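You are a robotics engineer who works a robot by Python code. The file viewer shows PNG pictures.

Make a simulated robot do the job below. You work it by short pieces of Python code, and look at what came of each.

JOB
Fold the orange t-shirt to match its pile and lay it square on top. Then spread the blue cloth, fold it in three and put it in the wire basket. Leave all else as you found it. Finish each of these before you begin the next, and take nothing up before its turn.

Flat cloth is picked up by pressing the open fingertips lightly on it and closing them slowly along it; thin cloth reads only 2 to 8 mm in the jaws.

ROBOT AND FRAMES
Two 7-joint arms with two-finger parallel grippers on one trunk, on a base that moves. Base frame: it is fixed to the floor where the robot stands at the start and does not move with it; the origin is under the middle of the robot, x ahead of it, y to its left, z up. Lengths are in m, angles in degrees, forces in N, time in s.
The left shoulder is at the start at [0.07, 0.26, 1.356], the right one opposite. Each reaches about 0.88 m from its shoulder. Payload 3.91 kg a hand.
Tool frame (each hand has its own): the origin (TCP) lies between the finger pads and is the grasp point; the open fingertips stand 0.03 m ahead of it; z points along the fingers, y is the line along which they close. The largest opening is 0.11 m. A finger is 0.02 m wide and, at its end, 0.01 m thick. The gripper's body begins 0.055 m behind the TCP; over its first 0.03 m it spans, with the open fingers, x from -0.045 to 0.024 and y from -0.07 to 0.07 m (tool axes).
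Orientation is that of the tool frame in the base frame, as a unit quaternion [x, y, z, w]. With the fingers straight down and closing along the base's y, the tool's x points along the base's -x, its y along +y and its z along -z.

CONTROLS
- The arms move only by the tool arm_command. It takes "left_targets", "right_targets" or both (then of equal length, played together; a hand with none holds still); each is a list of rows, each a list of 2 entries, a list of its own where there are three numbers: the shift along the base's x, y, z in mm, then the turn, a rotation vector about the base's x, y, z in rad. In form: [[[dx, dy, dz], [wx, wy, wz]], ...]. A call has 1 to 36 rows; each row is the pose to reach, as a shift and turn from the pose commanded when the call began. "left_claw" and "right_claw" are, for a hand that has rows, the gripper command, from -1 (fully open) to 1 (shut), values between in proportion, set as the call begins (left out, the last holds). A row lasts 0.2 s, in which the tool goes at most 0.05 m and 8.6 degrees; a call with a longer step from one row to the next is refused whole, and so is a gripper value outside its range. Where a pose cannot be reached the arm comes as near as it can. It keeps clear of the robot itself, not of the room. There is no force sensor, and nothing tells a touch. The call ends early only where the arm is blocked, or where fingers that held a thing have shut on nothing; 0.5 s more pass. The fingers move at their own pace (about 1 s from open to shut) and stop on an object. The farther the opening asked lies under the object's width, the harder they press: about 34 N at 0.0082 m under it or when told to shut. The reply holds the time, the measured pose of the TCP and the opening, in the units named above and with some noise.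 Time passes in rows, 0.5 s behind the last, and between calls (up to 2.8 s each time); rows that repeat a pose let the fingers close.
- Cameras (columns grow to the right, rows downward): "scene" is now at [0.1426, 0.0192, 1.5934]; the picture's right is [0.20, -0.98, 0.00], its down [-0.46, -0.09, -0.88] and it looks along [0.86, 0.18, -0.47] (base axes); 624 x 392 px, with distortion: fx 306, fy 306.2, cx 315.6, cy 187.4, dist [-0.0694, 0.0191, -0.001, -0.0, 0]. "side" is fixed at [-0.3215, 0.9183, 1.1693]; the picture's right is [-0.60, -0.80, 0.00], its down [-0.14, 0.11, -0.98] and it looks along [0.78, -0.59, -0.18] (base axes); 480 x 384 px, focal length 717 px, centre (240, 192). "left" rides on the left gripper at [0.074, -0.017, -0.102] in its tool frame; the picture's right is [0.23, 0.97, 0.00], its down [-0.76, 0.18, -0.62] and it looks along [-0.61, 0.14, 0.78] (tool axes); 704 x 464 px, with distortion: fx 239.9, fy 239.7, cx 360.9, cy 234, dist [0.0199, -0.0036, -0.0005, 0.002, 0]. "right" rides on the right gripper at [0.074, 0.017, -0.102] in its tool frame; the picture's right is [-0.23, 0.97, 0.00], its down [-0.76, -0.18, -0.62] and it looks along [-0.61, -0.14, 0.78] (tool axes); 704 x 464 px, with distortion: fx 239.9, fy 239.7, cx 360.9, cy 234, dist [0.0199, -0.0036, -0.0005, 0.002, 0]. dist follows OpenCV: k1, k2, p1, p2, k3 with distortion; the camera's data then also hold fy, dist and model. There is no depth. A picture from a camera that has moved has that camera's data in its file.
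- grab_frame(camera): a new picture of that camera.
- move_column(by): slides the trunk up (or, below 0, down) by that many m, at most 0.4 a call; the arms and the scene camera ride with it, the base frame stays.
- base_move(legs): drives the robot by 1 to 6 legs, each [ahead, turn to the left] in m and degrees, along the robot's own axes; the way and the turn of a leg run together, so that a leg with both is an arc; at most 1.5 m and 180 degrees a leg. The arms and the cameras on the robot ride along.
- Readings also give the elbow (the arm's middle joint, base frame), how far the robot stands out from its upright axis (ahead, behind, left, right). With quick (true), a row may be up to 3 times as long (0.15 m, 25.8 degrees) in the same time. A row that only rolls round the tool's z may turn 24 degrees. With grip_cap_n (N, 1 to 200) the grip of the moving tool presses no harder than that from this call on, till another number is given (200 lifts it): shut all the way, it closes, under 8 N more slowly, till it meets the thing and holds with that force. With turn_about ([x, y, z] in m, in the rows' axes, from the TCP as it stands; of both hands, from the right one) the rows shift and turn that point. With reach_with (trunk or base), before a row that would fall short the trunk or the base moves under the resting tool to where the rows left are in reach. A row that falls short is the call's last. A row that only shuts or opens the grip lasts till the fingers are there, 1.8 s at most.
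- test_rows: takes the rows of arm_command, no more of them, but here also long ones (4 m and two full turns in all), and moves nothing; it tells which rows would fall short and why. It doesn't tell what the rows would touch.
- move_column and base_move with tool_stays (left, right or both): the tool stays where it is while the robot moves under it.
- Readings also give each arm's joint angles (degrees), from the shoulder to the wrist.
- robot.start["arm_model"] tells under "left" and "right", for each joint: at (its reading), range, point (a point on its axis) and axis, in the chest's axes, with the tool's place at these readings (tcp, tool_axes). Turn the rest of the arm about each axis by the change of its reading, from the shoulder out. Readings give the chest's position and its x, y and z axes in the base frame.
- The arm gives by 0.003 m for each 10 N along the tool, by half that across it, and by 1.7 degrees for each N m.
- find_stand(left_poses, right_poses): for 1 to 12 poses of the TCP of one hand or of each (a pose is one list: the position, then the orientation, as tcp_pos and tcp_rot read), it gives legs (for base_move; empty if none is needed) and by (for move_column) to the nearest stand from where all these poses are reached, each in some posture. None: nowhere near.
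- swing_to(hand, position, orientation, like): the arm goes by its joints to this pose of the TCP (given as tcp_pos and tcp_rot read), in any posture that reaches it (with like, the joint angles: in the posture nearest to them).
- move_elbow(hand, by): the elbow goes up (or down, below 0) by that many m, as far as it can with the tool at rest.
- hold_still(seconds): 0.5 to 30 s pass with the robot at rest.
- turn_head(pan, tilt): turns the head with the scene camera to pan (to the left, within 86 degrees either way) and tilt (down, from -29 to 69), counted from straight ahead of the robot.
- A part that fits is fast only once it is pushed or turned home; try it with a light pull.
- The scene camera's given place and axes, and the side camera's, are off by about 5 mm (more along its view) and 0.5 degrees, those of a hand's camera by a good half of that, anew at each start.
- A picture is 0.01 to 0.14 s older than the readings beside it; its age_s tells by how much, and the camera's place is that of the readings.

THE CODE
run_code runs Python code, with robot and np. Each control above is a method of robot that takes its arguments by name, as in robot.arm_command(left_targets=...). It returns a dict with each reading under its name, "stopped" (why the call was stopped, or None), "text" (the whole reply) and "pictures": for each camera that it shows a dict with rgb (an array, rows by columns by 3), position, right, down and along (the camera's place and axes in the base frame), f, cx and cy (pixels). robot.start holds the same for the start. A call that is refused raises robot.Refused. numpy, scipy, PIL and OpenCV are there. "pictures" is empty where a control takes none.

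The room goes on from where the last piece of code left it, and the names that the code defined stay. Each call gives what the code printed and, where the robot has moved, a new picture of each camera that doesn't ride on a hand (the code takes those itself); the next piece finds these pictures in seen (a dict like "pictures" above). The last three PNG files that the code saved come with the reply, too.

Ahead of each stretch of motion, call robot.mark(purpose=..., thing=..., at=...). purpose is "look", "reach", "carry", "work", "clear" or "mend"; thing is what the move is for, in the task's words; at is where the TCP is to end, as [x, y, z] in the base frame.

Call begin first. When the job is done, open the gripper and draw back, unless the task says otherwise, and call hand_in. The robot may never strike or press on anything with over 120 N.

Request:
begin()

```text
The code runs in /workdir/runs/start0.
time_s: 0.0
left_tcp_pos: [0.4355, 0.4423, 1.0219]
left_tcp_rot: [-0.001, 1.0, 0.0, 0.0]
left_grip_width: 0.1099
left_joint angles: [97.6, 62.9, -116.2, 110.2, -70.5, -3.4, 136.1]
left_elbow: [0.267, 0.584, 1.369]
right_tcp_pos: [0.455, -0.0437, 0.9156]
right_tcp_rot: [0.0, 1.0, 0.0, 0.0]
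right_grip_width: 0.1099
right_joint angles: [17.0, -6.9, -32.2, 96.3, 8.1, -114.5, 25.2]
right_elbow: [0.204, -0.198, 1.006]
trunk travel left (down, up): [-0.866, 0.074]
robot x, y, heading: [-0.0022, 0.0027, -0.2]
stands out: [0.51, 0.28, 0.66, 0.32]
chest position: [0.0002, 0.0003, 1.356]
chest axes: [[1.0, 0.0, -0.0001], [0.0, 1.0, -0.0002], [0.0001, 0.0002, 1.0]]
head pan, tilt: [11.6, 28.1]
at 0 s; pictures: scene, side
```

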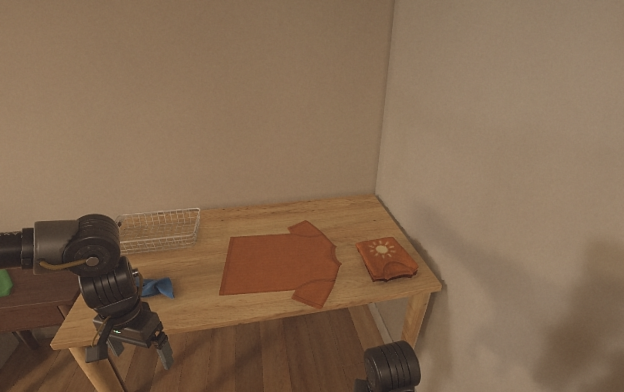

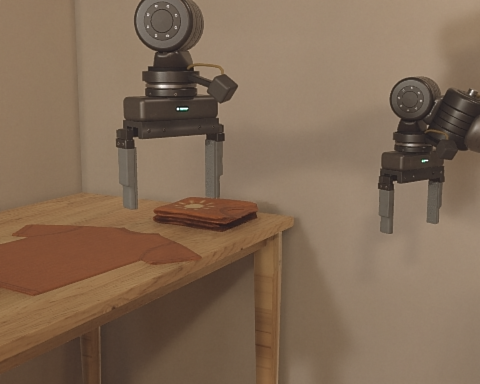

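```python
import numpy as np, cv2
from PIL import Image
s=robot.start
for k,v in s.items():
    if k not in('pictures','text'): print(k, v)
for k,p in s['pictures'].items():
    print(k,{a:b for a,b in p.items() if a!='rgb'})
def save(img,name,scale=1,crop=None):
    im=Image.fromarray(img)
    if crop: im=im.crop(crop)
    if scale!=1: im=im.resize((int(im.width*scale),int(im.height*scale)),Image.LANCZOS)
    im.save(name)
save(s['pictures']['scene']['rgb'],'a.png',4,(200,180,460,340))
save(s['pictures']['scene']['rgb'],'b.png',4,(0,180,260,392))
save(s['pictures']['side']['rgb'],'c.png',3.5,(0,170,320,330))
```

```text
stopped None
time_s 0.0
left_tcp_pos [0.4355, 0.4423, 1.0219]
left_tcp_rot [-0.001, 1.0, 0.0, 0.0]
left_grip_width 0.1099
left_joint angles [97.6, 62.9, -116.2, 110.2, -70.5, -3.4, 136.1]
left_elbow [0.267, 0.584, 1.369]
right_tcp_pos [0.455, -0.0437, 0.9156]
right_tcp_rot [0.0, 1.0, 0.0, 0.0]
right_grip_width 0.1099
right_joint angles [17.0, -6.9, -32.2, 96.3, 8.1, -114.5, 25.2]
right_elbow [0.204, -0.198, 1.006]
trunk travel left (down, up) [-0.866, 0.074]
robot x, y, heading [-0.0022, 0.0027, -0.2]
stands out [0.51, 0.28, 0.66, 0.32]
chest position [0.0002, 0.0003, 1.356]
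chest axes [[1.0, 0.0, -0.0001], [0.0, 1.0, -0.0002], [0.0001, 0.0002, 1.0]]
head pan, tilt [11.6, 28.1]
arm_model {'left': {'at': [97.6, 62.86, -116.2, 110.21, -70.53, -3.35, 136.06], 'range': [[-66.0, 170.0], [-23.0, 147.0], [-147.0, 147.0], [2.0, 144.0], [-84.0, 84.0], [-115.0, 115.0], [-172.0, 172.0]], 'point': [[0.0698, 0.1875, 0.0001], [0.0698, 0.2598, 0.0001], [0.1211, 0.3608, 0.007], [0.2673, 0.5839, 0.0128], [0.4384, 0.4449, -0.0662], [0.4351, 0.4418, -0.1436], [0.4352, 0.4418, -0.1986]], 'axis': [[0.0, -1.0, -0.0002], [-0.1324, -0.0002, 0.9912], [-0.4522, -0.8899, -0.0606], [-0.2707, 0.2016, -0.9413], [-0.718, -0.6936, 0.0579], [-0.6948, 0.7192, -0.0002], [-0.0006, -0.0003, 1.0]], 'slides': [False, False, False, False, False, False, False], 'tcp': [0.4353, 0.4418, -0.3336], 'tool_axes': [[-1.0, -0.0013, -0.0006], [-0.0013, 1.0, 0.0003], [0.0006, 0.0003, -1.0]]}, 'right': {'at': [17.0, -6.88, -32.16, 96.31, 8.09, -114.51, 25.25], 'range': [[-66.0, 170.0], [-23.0, 147.0], [-147.0, 147.0], [2.0, 144.0], [-84.0, 84.0], [-115.0, 115.0], [-172.0, 172.0]], 'point': [[0.0698, -0.1881, 0.0], [0.0698, -0.2605, 0.0], [0.1028, -0.2468, -0.1077], [0.2042, -0.1986, -0.3496], [0.3909, -0.0743, -0.2824], [0.4547, -0.0442, -0.2502], [0.4547, -0.0442, -0.3052]], 'axis': [[0.0, -1.0, -0.0002], [-0.9563, 0.0001, -0.2925], [0.2904, 0.1201, -0.9493], [0.5386, -0.8405, 0.0584], [0.3756, 0.1775, -0.9096], [0.4271, -0.9042, -0.0001], [0.0005, 0.0003, -1.0]], 'slides': [False, False, False, False, False, False, False], 'tcp': [0.4547, -0.0442, -0.4402], 'tool_axes': [[-1.0, -0.0007, -0.0005], [-0.0007, 1.0, 0.0003], [0.0005, 0.0003, -1.0]]}}
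scene {'position': array([0.1426, 0.0192, 1.5934]), 'right': array([ 2.003e-01, -9.797e-01,  2.000e-04]), 'down': array([-0.4623, -0.0947, -0.8817]), 'along': array([ 0.8638,  0.1765, -0.4719]), 'f': 306.0, 'cx': 315.6, 'cy': 187.4, 'fy': 306.2, 'dist': array([-0.0694,  0.0191, -0.001 , -0.    ,  0.    ]), 'model': 'radial', 'age_s': 0.033}
right {'position': array([ 0.3816, -0.0259,  1.0178]), 'right': array([ 2.264e-01,  9.740e-01, -9.000e-04]), 'down': array([ 0.7618, -0.1765,  0.6233]), 'along': array([ 0.607 , -0.1418, -0.782 ]), 'f': 239.9, 'cx': 360.9, 'cy': 234.0, 'fy': 239.7, 'dist': array([ 0.0199, -0.0036, -0.0005,  0.002 ,  0.    ]), 'model': 'radial', 'age_s': 0.037}
left {'position': array([0.3612, 0.4248, 1.1252]), 'right': array([-2.287e-01,  9.735e-01, -8.000e-04]), 'down': array([0.7614, 0.1794, 0.623 ]), 'along': array([ 0.6067,  0.1418, -0.7822]), 'f': 239.9, 'cx': 360.9, 'cy': 234.0, 'fy': 239.7, 'dist': array([ 0.0199, -0.0036, -0.0005,  0.002 ,  0.    ]), 'model': 'radial', 'age_s': 0.036}
side {'position': array([-0.3215,  0.9183,  1.1693]), 'right': array([-0.6044, -0.7967,  0.    ]), 'down': array([-0.1428,  0.1083, -0.9838]), 'along': array([ 0.7838, -0.5946, -0.1792]), 'f': 716.6, 'cx': 240.0, 'cy': 192.0, 'age_s': 0.102}
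at 0 s; pictures: a.png, b.png, c.png
```

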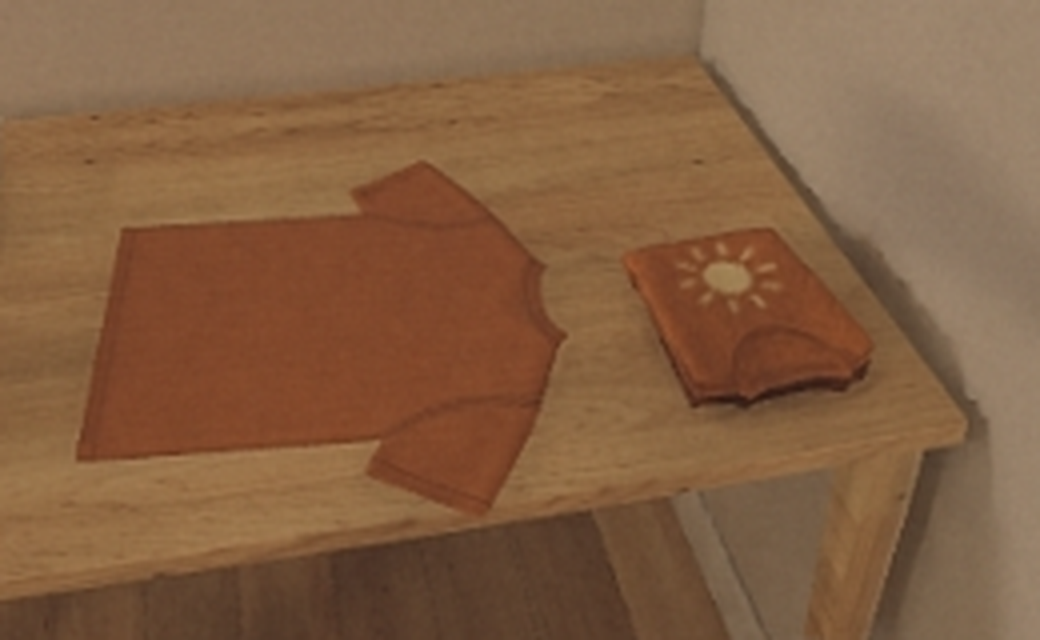

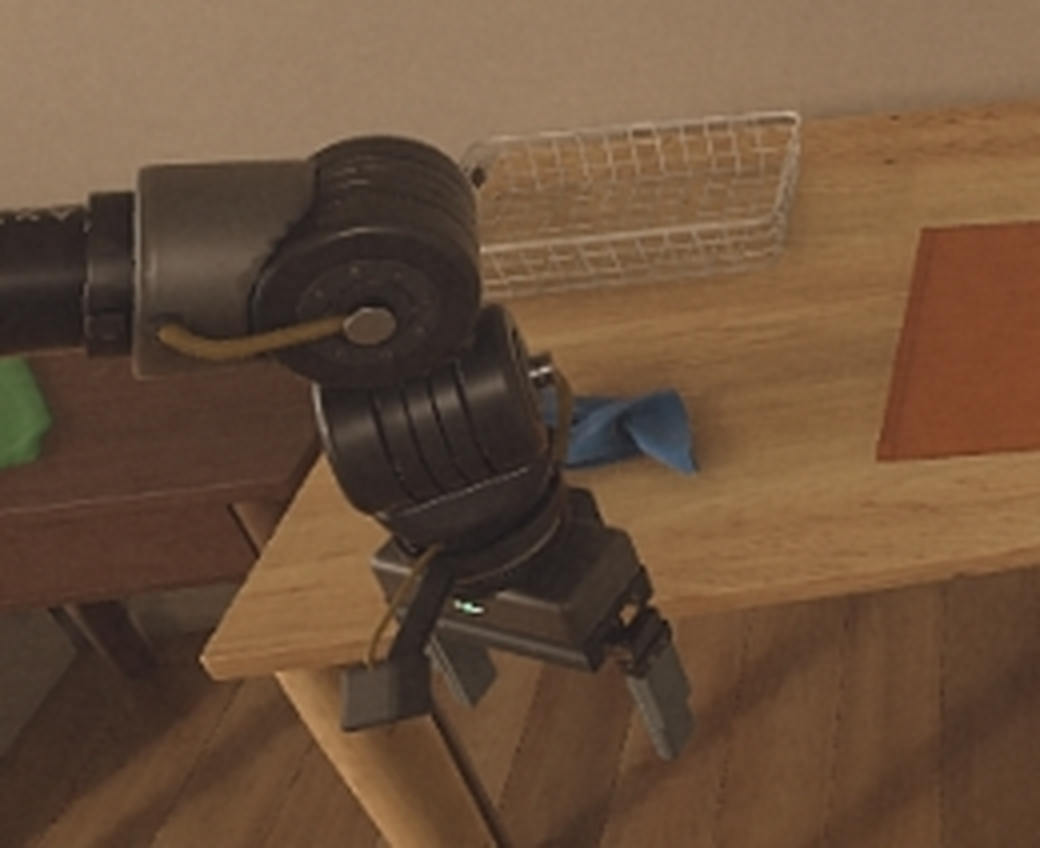

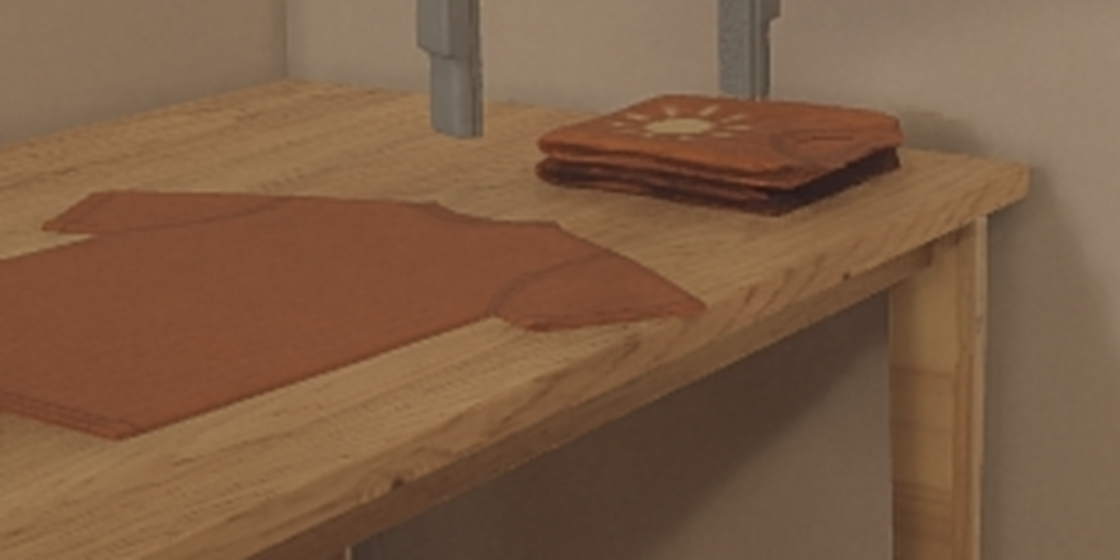

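```python
def ray(p,u,v):
    K=np.array([[p['f'],0,p['cx']],[0,p.get('fy',p['f']),p['cy']],[0,0,1]])
    d=np.array(p.get('dist',np.zeros(5)),float)
    x=cv2.undistortPointsIter(np.array([[[u,v]]],float),K,d,None,None,(3,100,1e-9))[0,0]
    r=np.array(p['right'])*x[0]+np.array(p['down'])*x[1]+np.array(p['along'])
    return np.array(p['position']),r/np.linalg.norm(r)
def onz(p,u,v,z):
    o,r=ray(p,u,v); return o+r*(z-o[2])/r[2]
def proj(p,P):
    P=np.atleast_2d(P)-np.array(p['position'])
    c=np.stack([P@p['right'],P@p['down'],P@p['along']],1)
    K=np.array([[p['f'],0,p['cx']],[0,p.get('fy',p['f']),p['cy']],[0,0,1]])
    d=np.array(p.get('dist',np.zeros(5)),float)
    x=c[:,0]/c[:,2];y=c[:,1]/c[:,2];r2=x*x+y*y
    k=1+d[0]*r2+d[1]*r2**2+d[4]*r2**3
    xd=x*k+2*d[2]*x*y+d[3]*(r2+2*x*x); yd=y*k+d[2]*(r2+2*y*y)+2*d[3]*x*y
    return np.stack([K[0,0]*xd+K[0,2],K[1,1]*yd+K[1,2]],1)
def tri(obs):
    A=np.zeros((3,3));b=np.zeros(3)
    for p,u,v in obs:
        o,r=ray(p,u,v);M=np.eye(3)-np.outer(r,r);A+=M;b+=M@o
    X=np.linalg.solve(A,b)
    return X,[np.round(proj(p,X)[0]-[u,v],1) for p,u,v in obs]
S=s['pictures']
save(S['left']['rgb'],'a.png',2);save(S['right']['rgb'],'b.png',2)
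def sc(x,y): return (200+(x+.5)/4-.5,180+(y+.5)/4-.5)
def sd(x,y): return ((x+.5)/3.5-.5,170+(y+.5)/3.5-.5)
for n,a,b in [('hem near',(78,461),(125,438)),('sleeve near out',(488,515),(707,307)),('sleeve near in',(367,473),(530,331)),('collar near',(567,335),(555,222)),('collar far',(546,266),(437,202)),('sleeve far out',(424,160),(95,192)),('sleeve far in',(351,190),(42,228)),('sun',(729,277),(680,125)),('table corner',(967,418),(1030,167)),('far corner',(700,58),(287,80))]:
    X,e=tri([(S['scene'],*sc(*a)),(S['side'],*sd(*b))]);print(n,X.round(3),e)
```

```text
hem near [0.801 0.494 0.782] [array([-0.5, -1. ]), array([1.7, 1.5])]
sleeve near out [0.822 0.141 0.782] [array([-0.9, -1.8]), array([2.6, 1.8])]
sleeve near in [0.841 0.247 0.783] [array([-0.5, -1.1]), array([1.7, 1.3])]
collar near [1.048 0.106 0.782] [array([-0.8, -1.5]), array([2.3, 1.8])]
collar far [1.146 0.14  0.782] [array([-0.6, -1.2]), array([1.8, 1.6])]
sleeve far out [1.316 0.31  0.781] [array([-0.7, -1.3]), array([2.1, 2. ])]
sleeve far in [1.237 0.376 0.782] [array([-0.6, -1.1]), array([1.7, 1.7])]
sun [ 1.126 -0.044  0.815] [array([-0.9, -1.6]), array([2.3, 1.8])]
table corner [ 1.007 -0.264  0.779] [array([-0.5, -0.8]), array([1.1, 0.6])]
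far corner [1.664 0.002 0.769] [array([-1.3, -2.2]), array([3.4, 3.2])]
at 0 s; pictures: a.png, b.png
```

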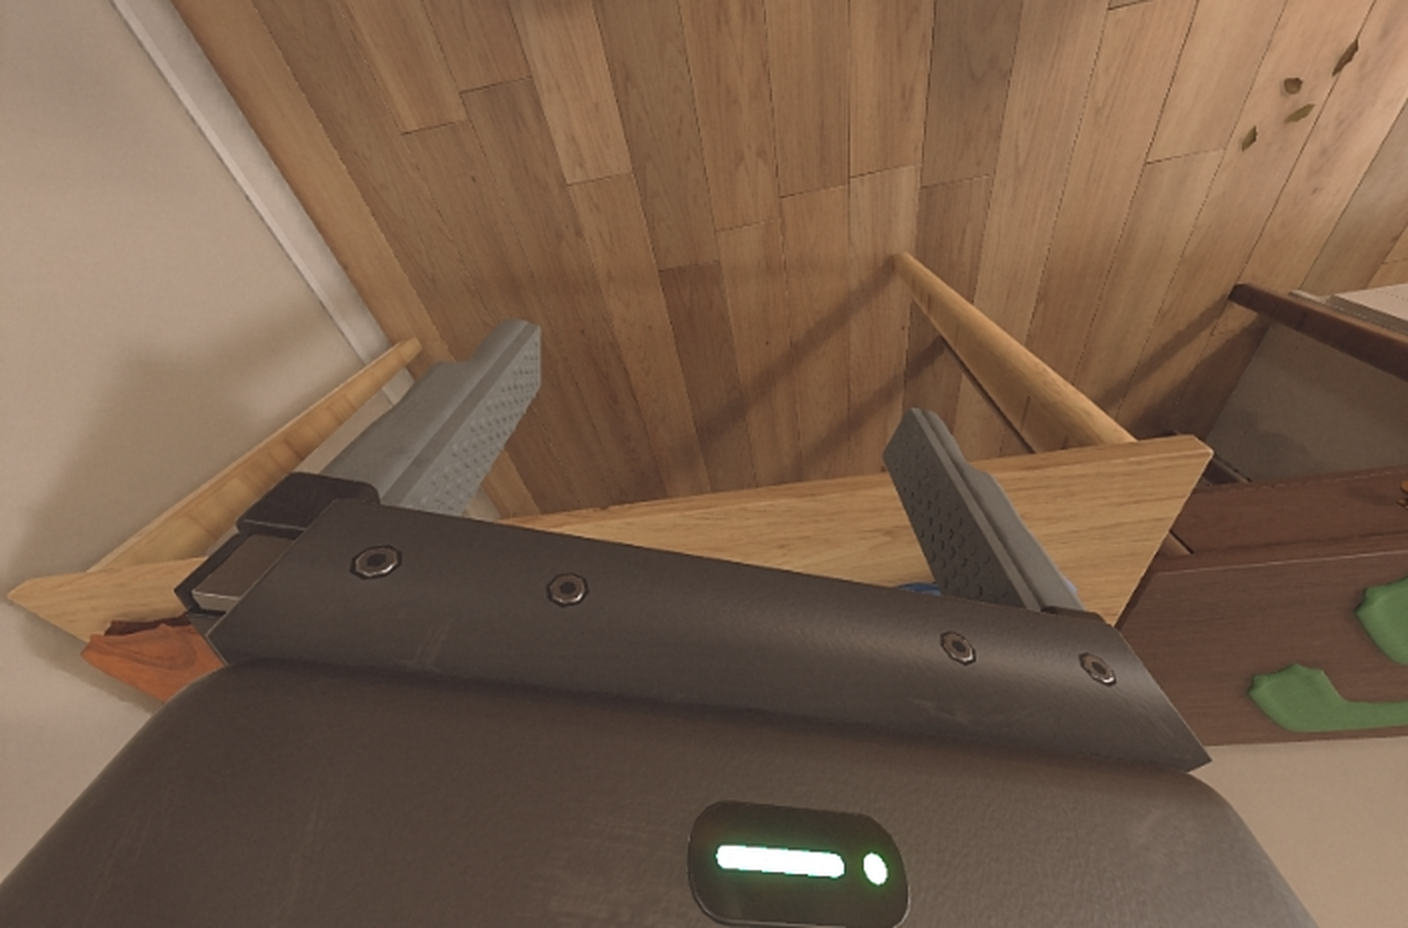

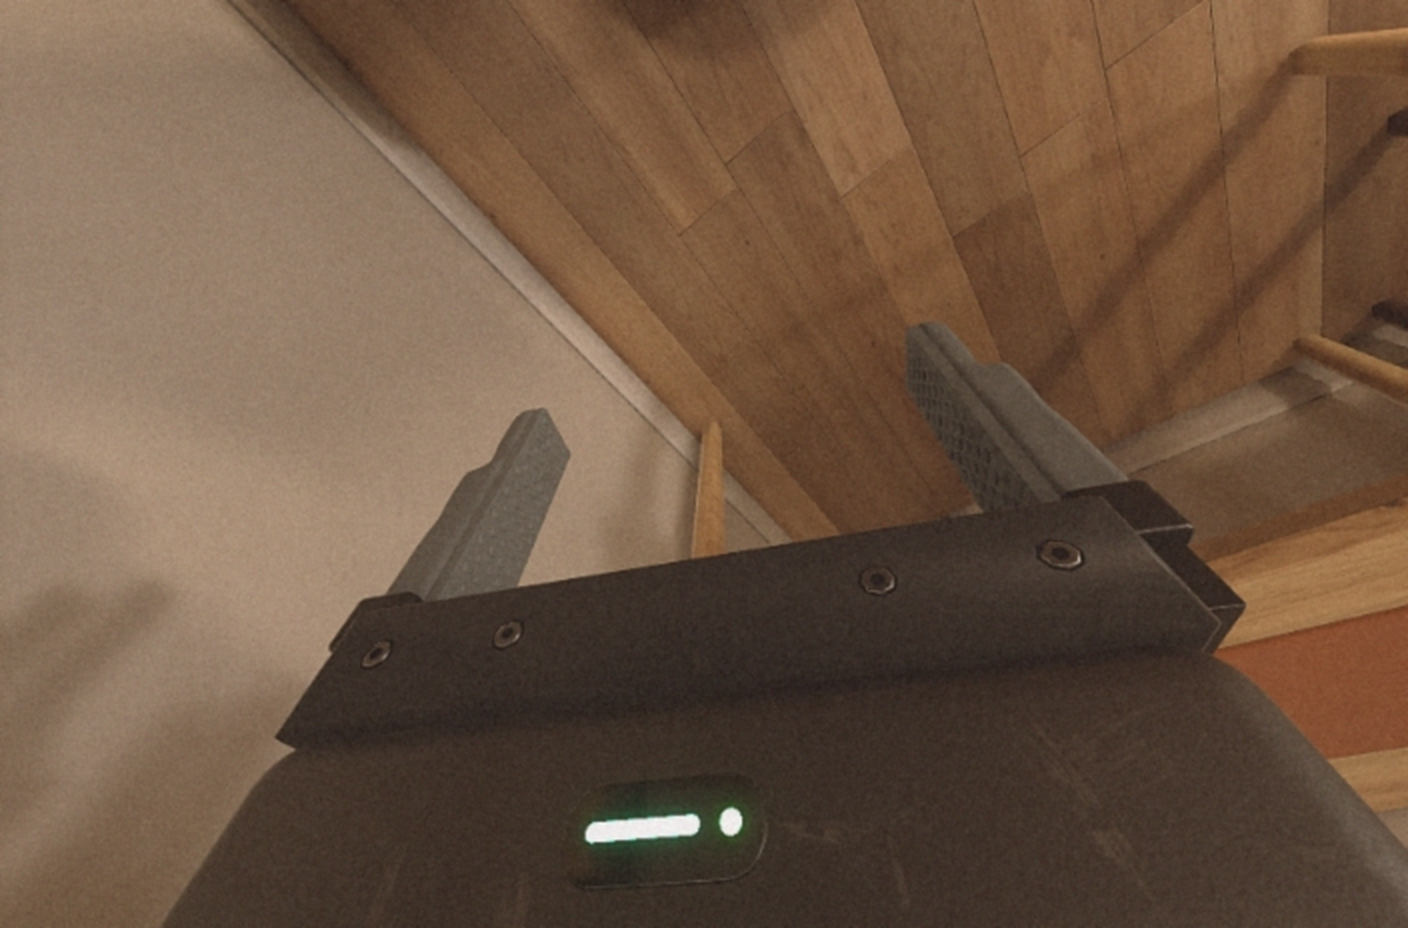

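```python
from PIL import ImageDraw
def ortho(p,z,c,ang,xr,yr,res=0.001,grid=0.05,name=None,gain=1.3):
    # image up = frame x, image left = frame y ; frame origin c, heading ang (deg)
    a=np.radians(ang);ex=np.array([np.cos(a),np.sin(a),0]);ey=np.array([-np.sin(a),np.cos(a),0])
    xs=np.arange(xr[1],xr[0],-res);ys=np.arange(yr[1],yr[0],-res)
    X,Y=np.meshgrid(xs,ys,indexing='ij')
    P=np.array([c[0],c[1],z])+X[...,None]*ex+Y[...,None]*ey
    uv=proj(p,P.reshape(-1,3)).reshape(*X.shape,2).astype(np.float32)
    dep=((P-p['position'])@p['along'])
    rr=np.hypot((P-p['position'])@p['right'],(P-p['position'])@p['down'])/np.maximum(dep,1e-6)
    uv[(dep<0.01)|(rr>2.2)]=-10
    im=cv2.remap(p['rgb'],uv[...,0],uv[...,1],cv2.INTER_CUBIC)
    im=np.clip(im.astype(float)*gain,0,255).astype(np.uint8)
    I=Image.fromarray(im)
    if grid:
        I=I.convert('RGBA');O=Image.new('RGBA',I.size,(0,0,0,0));D=ImageDraw.Draw(O)
        for x in np.arange(np.ceil(xr[0]/grid)*grid,xr[1],grid):
            v=(xr[1]-x)/res;D.line([(0,v),(I.width,v)],fill=(0,255,255,60));D.text((2,v-10),'%.2f'%x,fill=(255,255,0,255))
        for y in np.arange(np.ceil(yr[0]/grid)*grid,yr[1],grid):
            u=(yr[1]-y)/res;D.line([(u,0),(u,I.height)],fill=(0,255,255,60));D.text((u+2,2),'%.2f'%y,fill=(255,255,0,255))
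        I=Image.alpha_composite(I,O).convert('RGB')
    if name:I.save(name)
    return I
ortho(S['scene'],0.78,(0,0),0,(0.3,1.8),(-0.5,1.6),0.0015,0.1,'a.png')
for n,a in [('fr',(966,418)),('br',(700,58))]: print(n,onz(S['scene'],*sc(*a),0.78))
print('fl',onz(S['scene'],200/4,180+657/4,0.78))
```

```text
fr [ 1.00202232 -0.26432631  0.78      ]
br [ 1.619934   -0.00574427  0.78      ]
fl [0.50899896 0.89584249 0.78      ]
at 0 s; pictures: a.png
```

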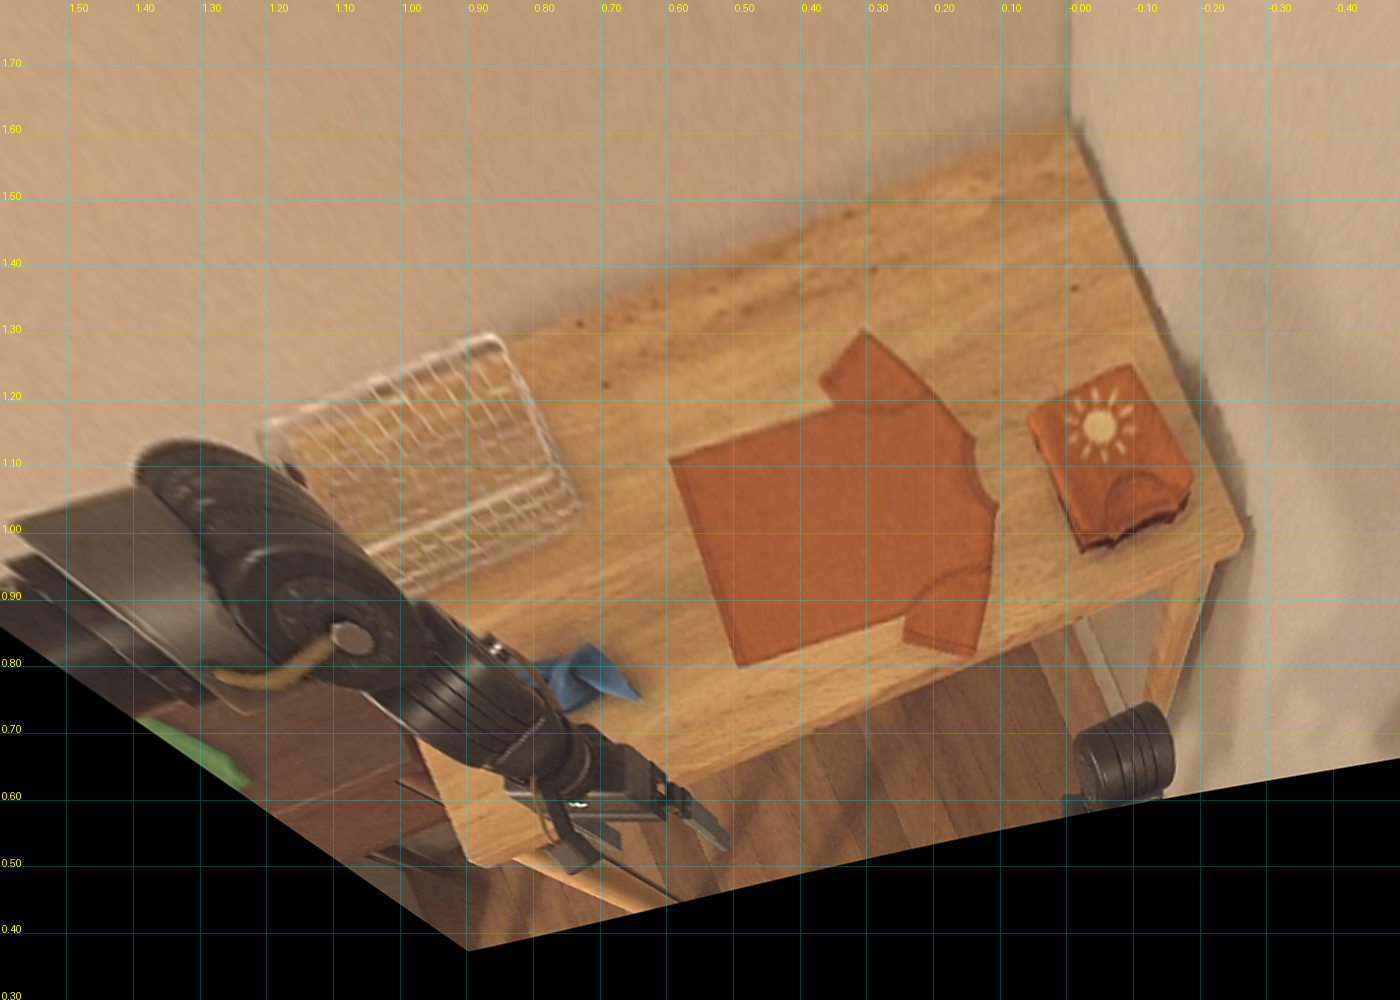

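```python
TO=np.array([1.002,-0.264]);TA=23.0
ca,sa=np.cos(np.radians(TA)),np.sin(np.radians(TA))
EU=np.array([ca,sa,0]);EV=np.array([-sa,ca,0]);EZ=np.array([0,0,1.])
def W(u,v,z): return np.array([TO[0],TO[1],0])+u*EU+v*EV+z*EZ
def T(P):
    P=np.array(P,float);d=P-np.array([TO[0],TO[1],0]);return np.array([d@EU,d@EV,P[2]])
# average a few frames
def avg(cam,n=6):
    fs=[robot.grab_frame(camera=cam) for i in range(n)]
    ps=[f['pictures'][cam] if 'pictures' in f else f for f in fs]
    p=dict(ps[-1]);p['rgb']=np.mean([q['rgb'] for q in ps],0).round().astype(np.uint8);return p
sc0=avg('scene');sd0=avg('side')
ortho(sc0,0.78,TO,TA,(-0.05,0.7),(-0.05,0.85),0.0007,0.05,'a.png')
ortho(sc0,0.815,TO,TA,(0,0.35),(-0.05,0.35),0.0004,0.05,'b.png')
save(np.clip(sd0['rgb']*1.5,0,255).astype(np.uint8),'c.png',10,(145,185,275,240))
print(T([0,0,0]),T(sd0['position']))
```

```text
[-0.81919285  0.63452587  0.        ] [-0.75632676  1.60544554  1.1693    ]
at 0 s; pictures: a.png, b.png, c.png
```

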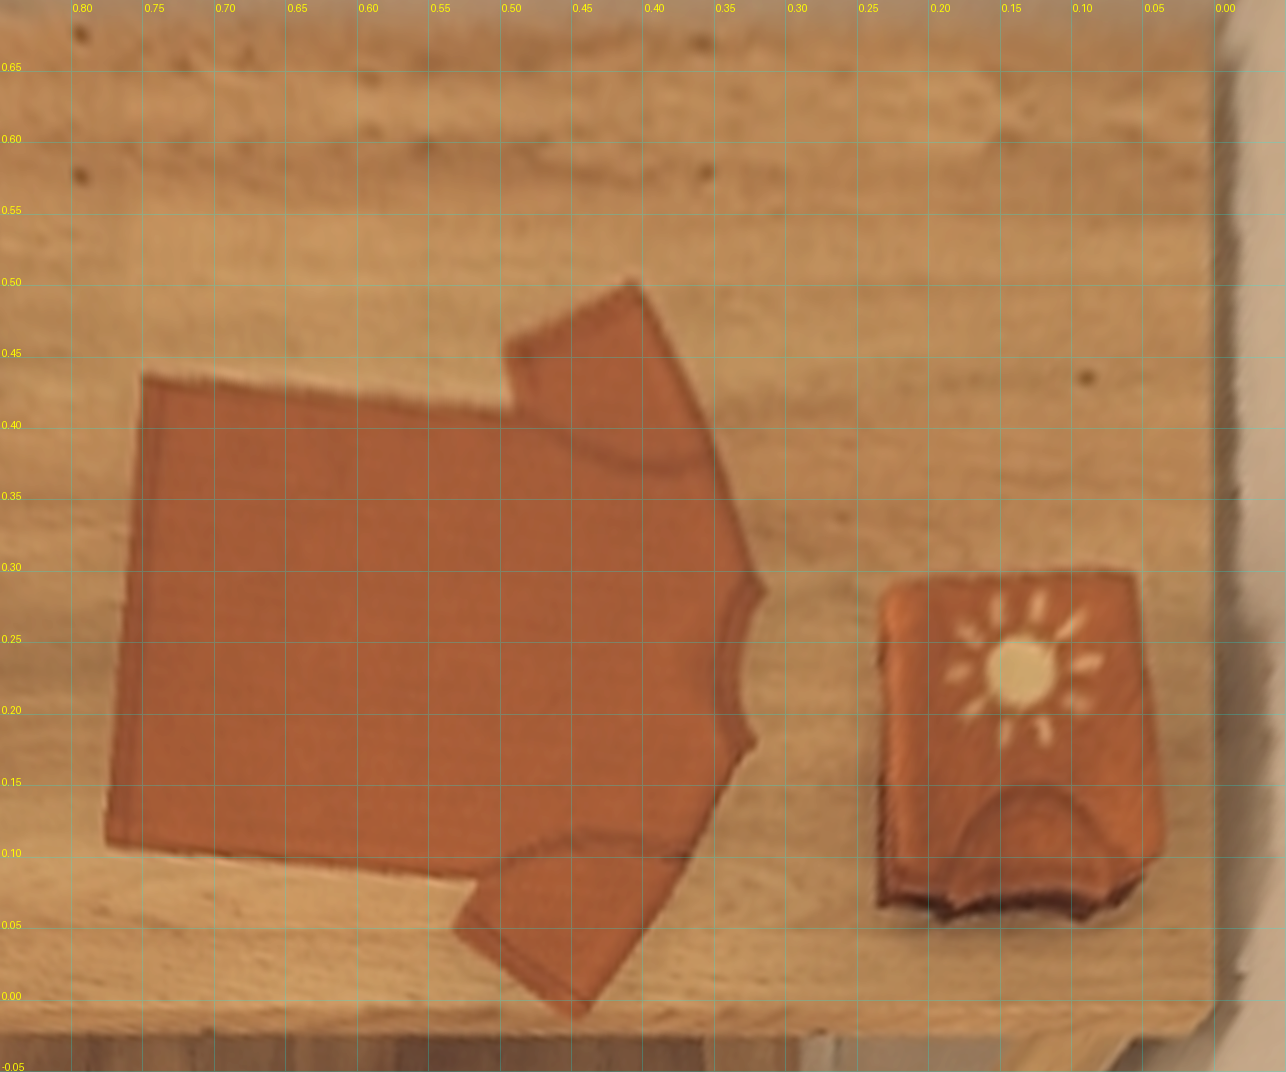

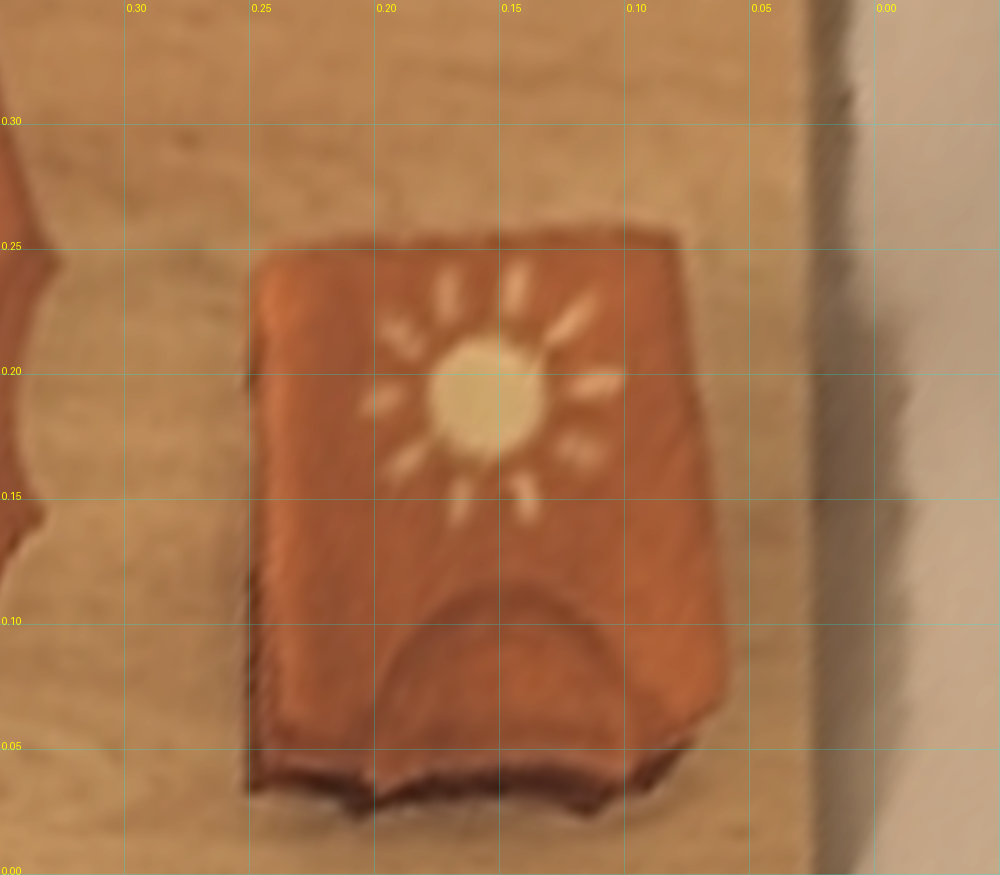

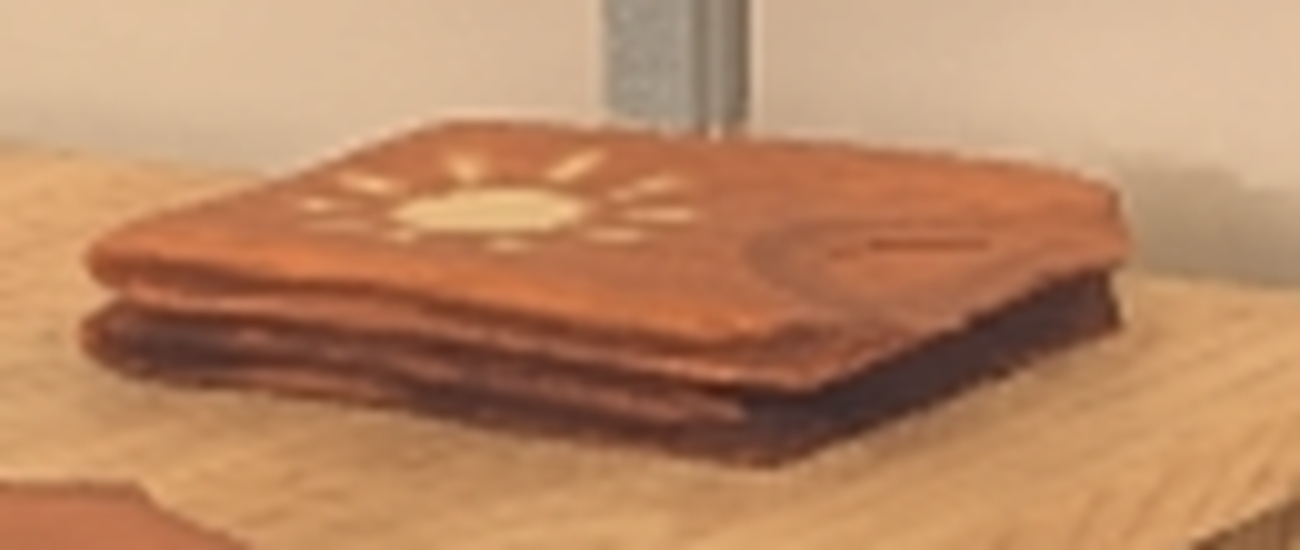

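```python
from scipy.spatial.transform import Rotation as R
from scipy.optimize import least_squares
AM=s['arm_model']
def fk(h,q):
    m=AM[h];Rm=np.eye(3);t=np.zeros(3);pts=[]
    for i in range(7):
        p=np.array(m['point'][i]);a=np.array(m['axis'][i]);a=a/np.linalg.norm(a)
        pts.append(Rm@p+t)
        Ri=R.from_rotvec(a*np.radians(q[i]-m['at'][i])).as_matrix()
        t=t+Rm@(p-Ri@p);Rm=Rm@Ri
    return Rm@np.array(m['tcp'])+t,Rm@np.array(m['tool_axes']).T,np.array(pts)
for h in AM:
    P=np.array(AM[h]['point']);print(h,np.linalg.norm(np.diff(P,axis=0),axis=1).round(3))
    print(fk(h,[0,0,0,0,0,0,0]))
robot.mark(purpose='look',thing='table and orange t-shirt',at=s['right_tcp_pos'])
r=robot.turn_head(pan=0,tilt=58)
print(r['text'])
```

```text
left [0.072 0.113 0.267 0.234 0.078 0.055]
(array([ 0.07002496,  0.259883  , -0.87801123]), array([[-1.00000101e+00,  3.10722758e-05,  1.85291568e-04],
       [ 3.09043370e-05,  1.00000089e+00,  6.44244816e-05],
       [-1.84899726e-04,  6.52102827e-05, -1.00000021e+00]]), array([[ 6.98000000e-02,  1.87500000e-01,  1.00000000e-04],
       [ 6.97856670e-02,  2.59799997e-01,  1.16372427e-04],
       [ 6.98290151e-02,  2.59835835e-01, -1.13375023e-01],
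       [ 1.00893686e-01,  2.59922164e-01, -3.78359303e-01],
       [ 6.99469218e-02,  2.59926762e-01, -6.10478901e-01],
       [ 7.00075271e-02,  2.59852866e-01, -6.88011158e-01],
       [ 6.99810008e-02,  2.59914831e-01, -7.43011208e-01]]))
right [0.072 0.113 0.267 0.234 0.078 0.055]
(array([ 0.06979605, -0.26019423, -0.87797495]), array([[-1.00000036e+00,  2.47690391e-05,  1.50918813e-04],
       [ 2.46606879e-05,  1.00000025e+00,  2.75993786e-04],
       [-1.50702042e-04,  2.76347560e-04, -1.00000012e+00]]), array([[ 6.98000000e-02, -1.88100000e-01,  0.00000000e+00],
       [ 6.98042335e-02, -2.60500000e-01, -6.32707108e-07],
       [ 6.98725960e-02, -2.60391109e-01, -1.13472935e-01],
       [ 1.00880257e-01, -2.60276411e-01, -3.78348985e-01],
       [ 6.98669914e-02, -2.60198391e-01, -6.10429556e-01],
       [ 6.98668186e-02, -2.60203048e-01, -6.87974962e-01],
       [ 6.98432059e-02, -2.60191038e-01, -7.42974956e-01]]))
time_s: 1.4
left_tcp_pos: [0.4355, 0.4423, 1.0219]
left_tcp_rot: [-0.001, 1.0, 0.0, 0.0]
left_grip_width: 0.1099
left_joint angles: [97.6, 62.9, -116.2, 110.2, -70.5, -3.4, 136.1]
left_elbow: [0.267, 0.584, 1.369]
right_tcp_pos: [0.455, -0.0437, 0.9156]
right_tcp_rot: [0.0, 1.0, 0.0, 0.0]
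right_grip_width: 0.1099
right_joint angles: [17.0, -6.9, -32.2, 96.3, 8.1, -114.5, 25.2]
right_elbow: [0.204, -0.198, 1.006]
trunk travel left (down, up): [-0.866, 0.074]
robot x, y, heading: [-0.0022, 0.0027, -0.2]
stands out: [0.51, 0.28, 0.66, 0.32]
chest position: [0.0002, 0.0003, 1.356]
chest axes: [[1.0, 0.0, -0.0002], [0.0, 1.0, -0.0002], [0.0002, 0.0002, 1.0]]
head pan, tilt: [0.0, 58.0]
at 1 s; pictures: scene, side
```

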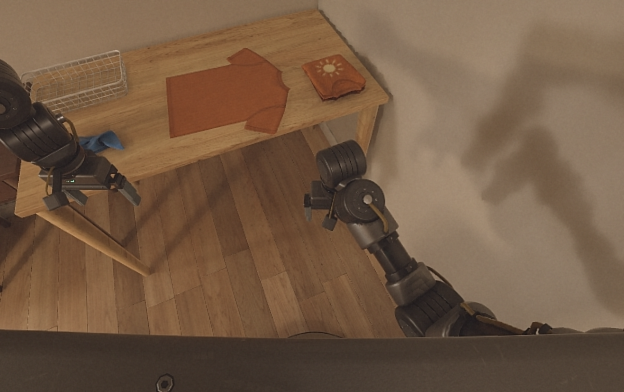

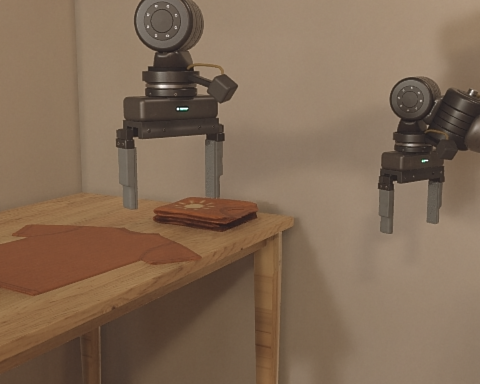

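```python
sc1=seen['scene']; print({a:b for a,b in sc1.items() if a!='rgb'})
x,y,h=r['robot x, y, heading']; t0=T([x,y,0]); h0=h-TA
turn=-h0; goal=np.array([-0.25,0.60])
ch=(t0[1]-goal[1])/np.sin(np.radians(turn/2)); arc=ch*np.radians(turn/2)/np.sin(np.radians(turn/2))
rest=goal[0]-t0[0]-ch*np.cos(np.radians(turn/2)); print(arc,turn,rest)
robot.mark(purpose='reach',thing='orange t-shirt',at=W(0.205,0.556,0.916).tolist())
r=robot.base_move(legs=[[float(arc),float(turn)],[float(rest),0]])
print(r['text'])
x,y,h=r['robot x, y, heading']; print(T([x,y,0]),h-TA)
```

```text
{'position': array([1.2110e-01, 3.0000e-04, 1.5494e+00]), 'right': array([-2.e-04, -1.e+00,  2.e-04]), 'down': array([-8.477e-01,  1.000e-04, -5.305e-01]), 'along': array([ 5.305e-01, -3.000e-04, -8.477e-01]), 'f': 306.0, 'cx': 315.6, 'cy': 187.4, 'fy': 306.2, 'dist': array([-0.0694,  0.0191, -0.001 , -0.    ,  0.    ]), 'model': 'radial', 'age_s': 0.022}
0.18963197297399942 23.2 0.3856706173945837
time_s: 5.9
left_tcp_pos: [0.7705, 0.7685, 1.0224]
left_tcp_rot: [-0.201, 0.98, 0.0, 0.001]
left_grip_width: 0.1099
left_joint angles: [97.6, 62.8, -116.1, 110.2, -70.6, -3.3, 136.1]
left_elbow: [0.561, 0.833, 1.368]
right_tcp_pos: [0.9795, 0.3295, 0.9163]
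right_tcp_rot: [-0.201, 0.98, 0.0, 0.001]
right_grip_width: 0.1099
right_joint angles: [18.4, -5.2, -36.1, 96.1, 15.9, -114.9, 21.3]
right_elbow: [0.821, 0.084, 1.008]
trunk travel left (down, up): [-0.866, 0.074]
robot x, y, heading: [0.5477, 0.1896, 23.1]
stands out: [0.5, 0.28, 0.66, 0.32]
chest position: [0.5436, 0.1908, 1.3557]
chest axes: [[0.9194, 0.3933, 0.0009], [-0.3933, 0.9194, -0.0002], [-0.0009, -0.0001, 1.0]]
head pan, tilt: [0.0, 58.0]
[-0.24094972  0.59505015  0.        ] 0.10000000000000142
at 6 s; pictures: scene, side
```

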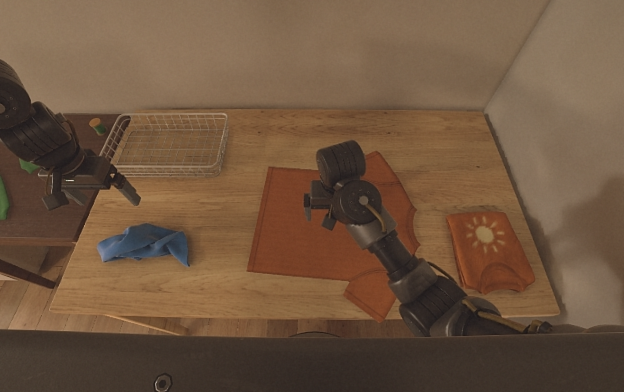

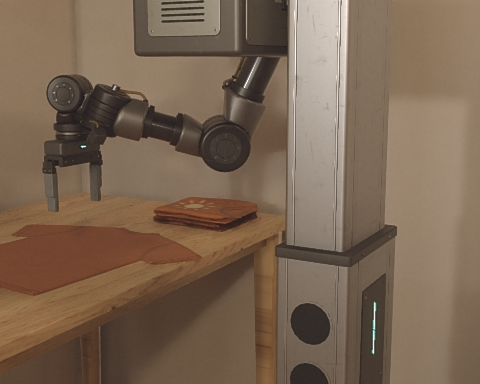

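```python
sc2=avg('scene');sd2=avg('side');rc2=avg('right',3);lc2=avg('left',3)
ortho(sc2,0.78,TO,TA,(-0.05,0.72),(-0.05,1.32),0.001,0.05,'a.png')
ortho(rc2,0.78,TO,TA,(-0.05,0.45),(0.0,0.9),0.0007,0.05,'b.png',gain=1.1)
save(rc2['rgb'],'c.png',2)
```

```text
at 6 s; pictures: a.png, b.png, c.png
```

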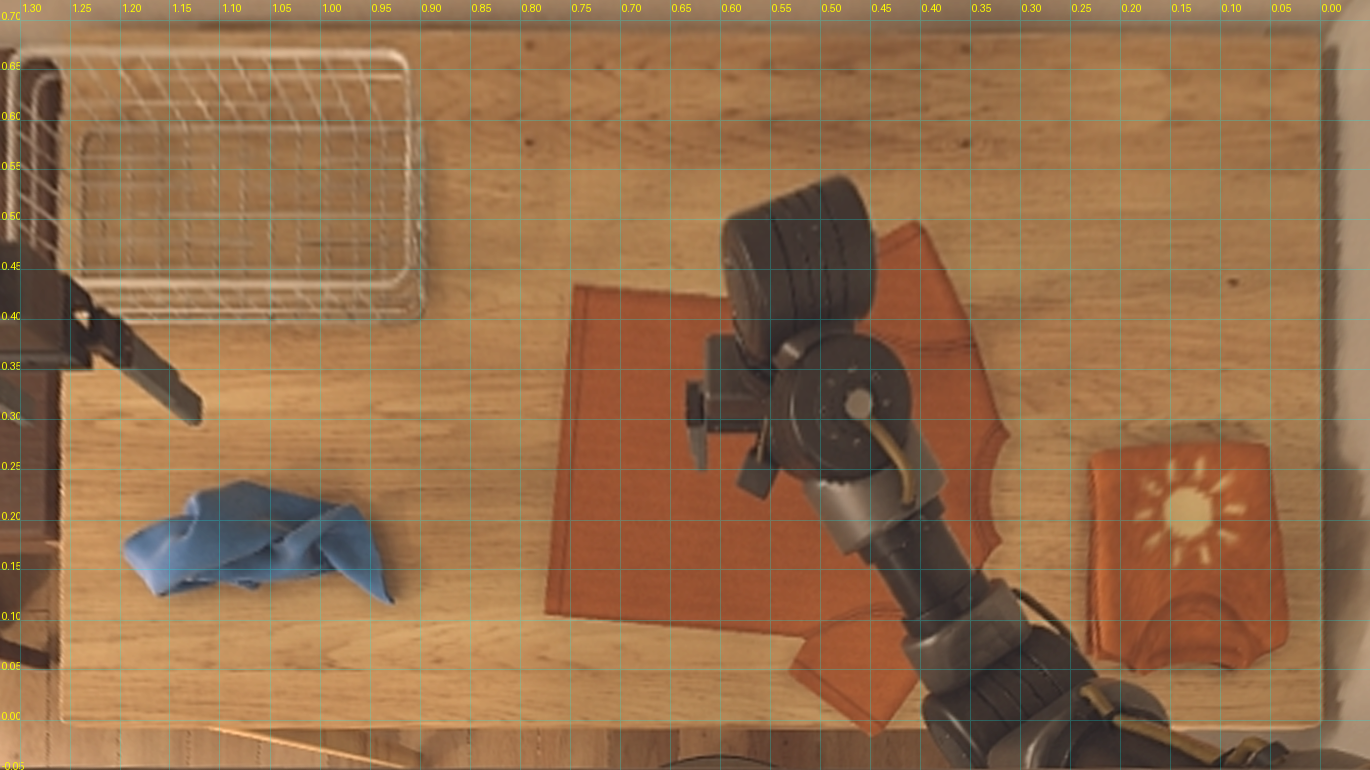

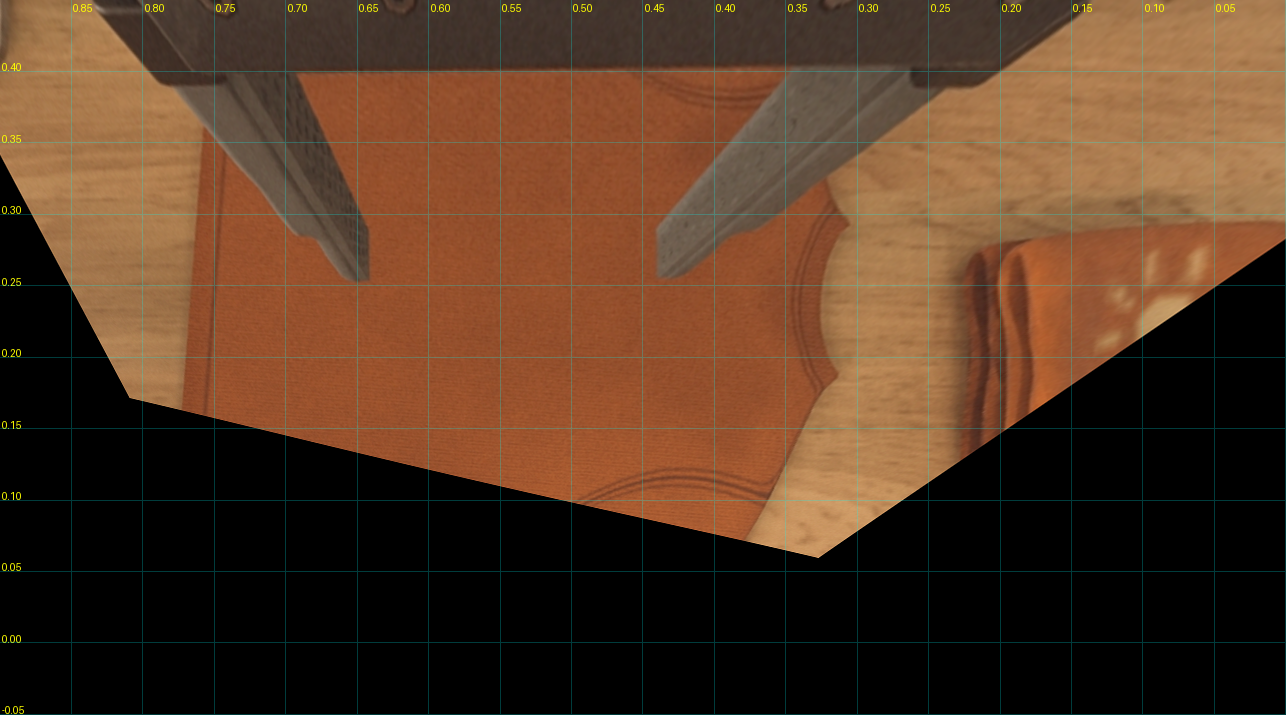

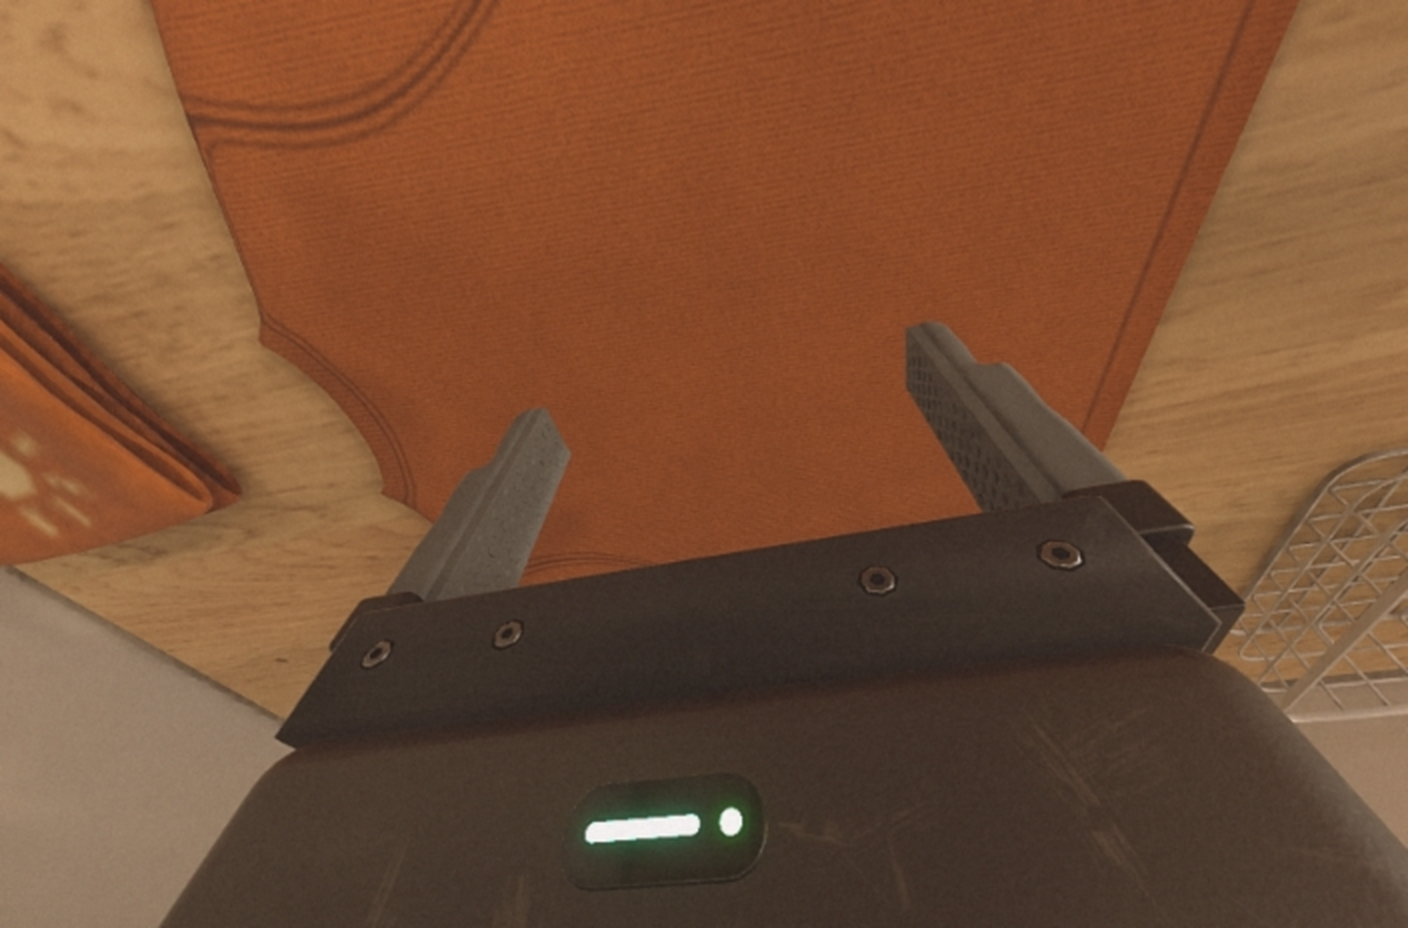

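```python
from PIL import ImageOps
ZC=0.783
pts={'hemN':(0.107,0.775),'hemF':(0.434,0.748),'slNo':(-0.015,0.445),'slNi':(0.046,0.531),'slFo':(0.498,0.405),'colF':(0.285,0.312),'colN':(0.178,0.319)}
def tiles(items,name,half=12,scale=12):
    ims=[]
    for lab,p,uv in items:
        u0,v0=int(round(uv[0]))-half,int(round(uv[1]))-half
        im=Image.fromarray(np.clip(p['rgb']*1.4,0,255).astype(np.uint8)).crop((u0,v0,u0+2*half+1,v0+2*half+1)).resize(((2*half+1)*scale,)*2,Image.BICUBIC)
        D=ImageDraw.Draw(im);x=(uv[0]-u0+.5)*scale;y=(uv[1]-v0+.5)*scale
        D.ellipse([x-3,y-3,x+3,y+3],outline=(0,255,255));D.text((2,2),'%s %.1f %.1f'%(lab,*uv),fill=(255,255,255));ims.append(im)
    n=min(5,len(ims));m=(len(ims)+n-1)//n;w=ims[0].width
    O=Image.new('RGB',(n*w,m*w))
    for i,im in enumerate(ims):O.paste(im,((i%n)*w,(i//n)*w))
    O.save(name)
items=[]
for cn,p in [('sc2',sc2),('sc0',sc0),('rc2',rc2)]:
    for k,(u,v) in pts.items():
        uv=proj(p,W(u,v,ZC))[0]
        if 0<uv[0]<p['rgb'].shape[1] and 0<uv[1]<p['rgb'].shape[0]: items.append((cn+k,p,uv))
tiles(items,'a.png',half=10,scale=13)
save(np.clip(rc2['rgb']*1.4,0,255).astype(np.uint8),'b.png',7,(0,110,150,300))
save(np.clip(sc2['rgb']*1.6,0,255).astype(np.uint8),'c.png',9,(85,210,205,280))
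```

```text
at 6 s; pictures: a.png, b.png, c.png
```

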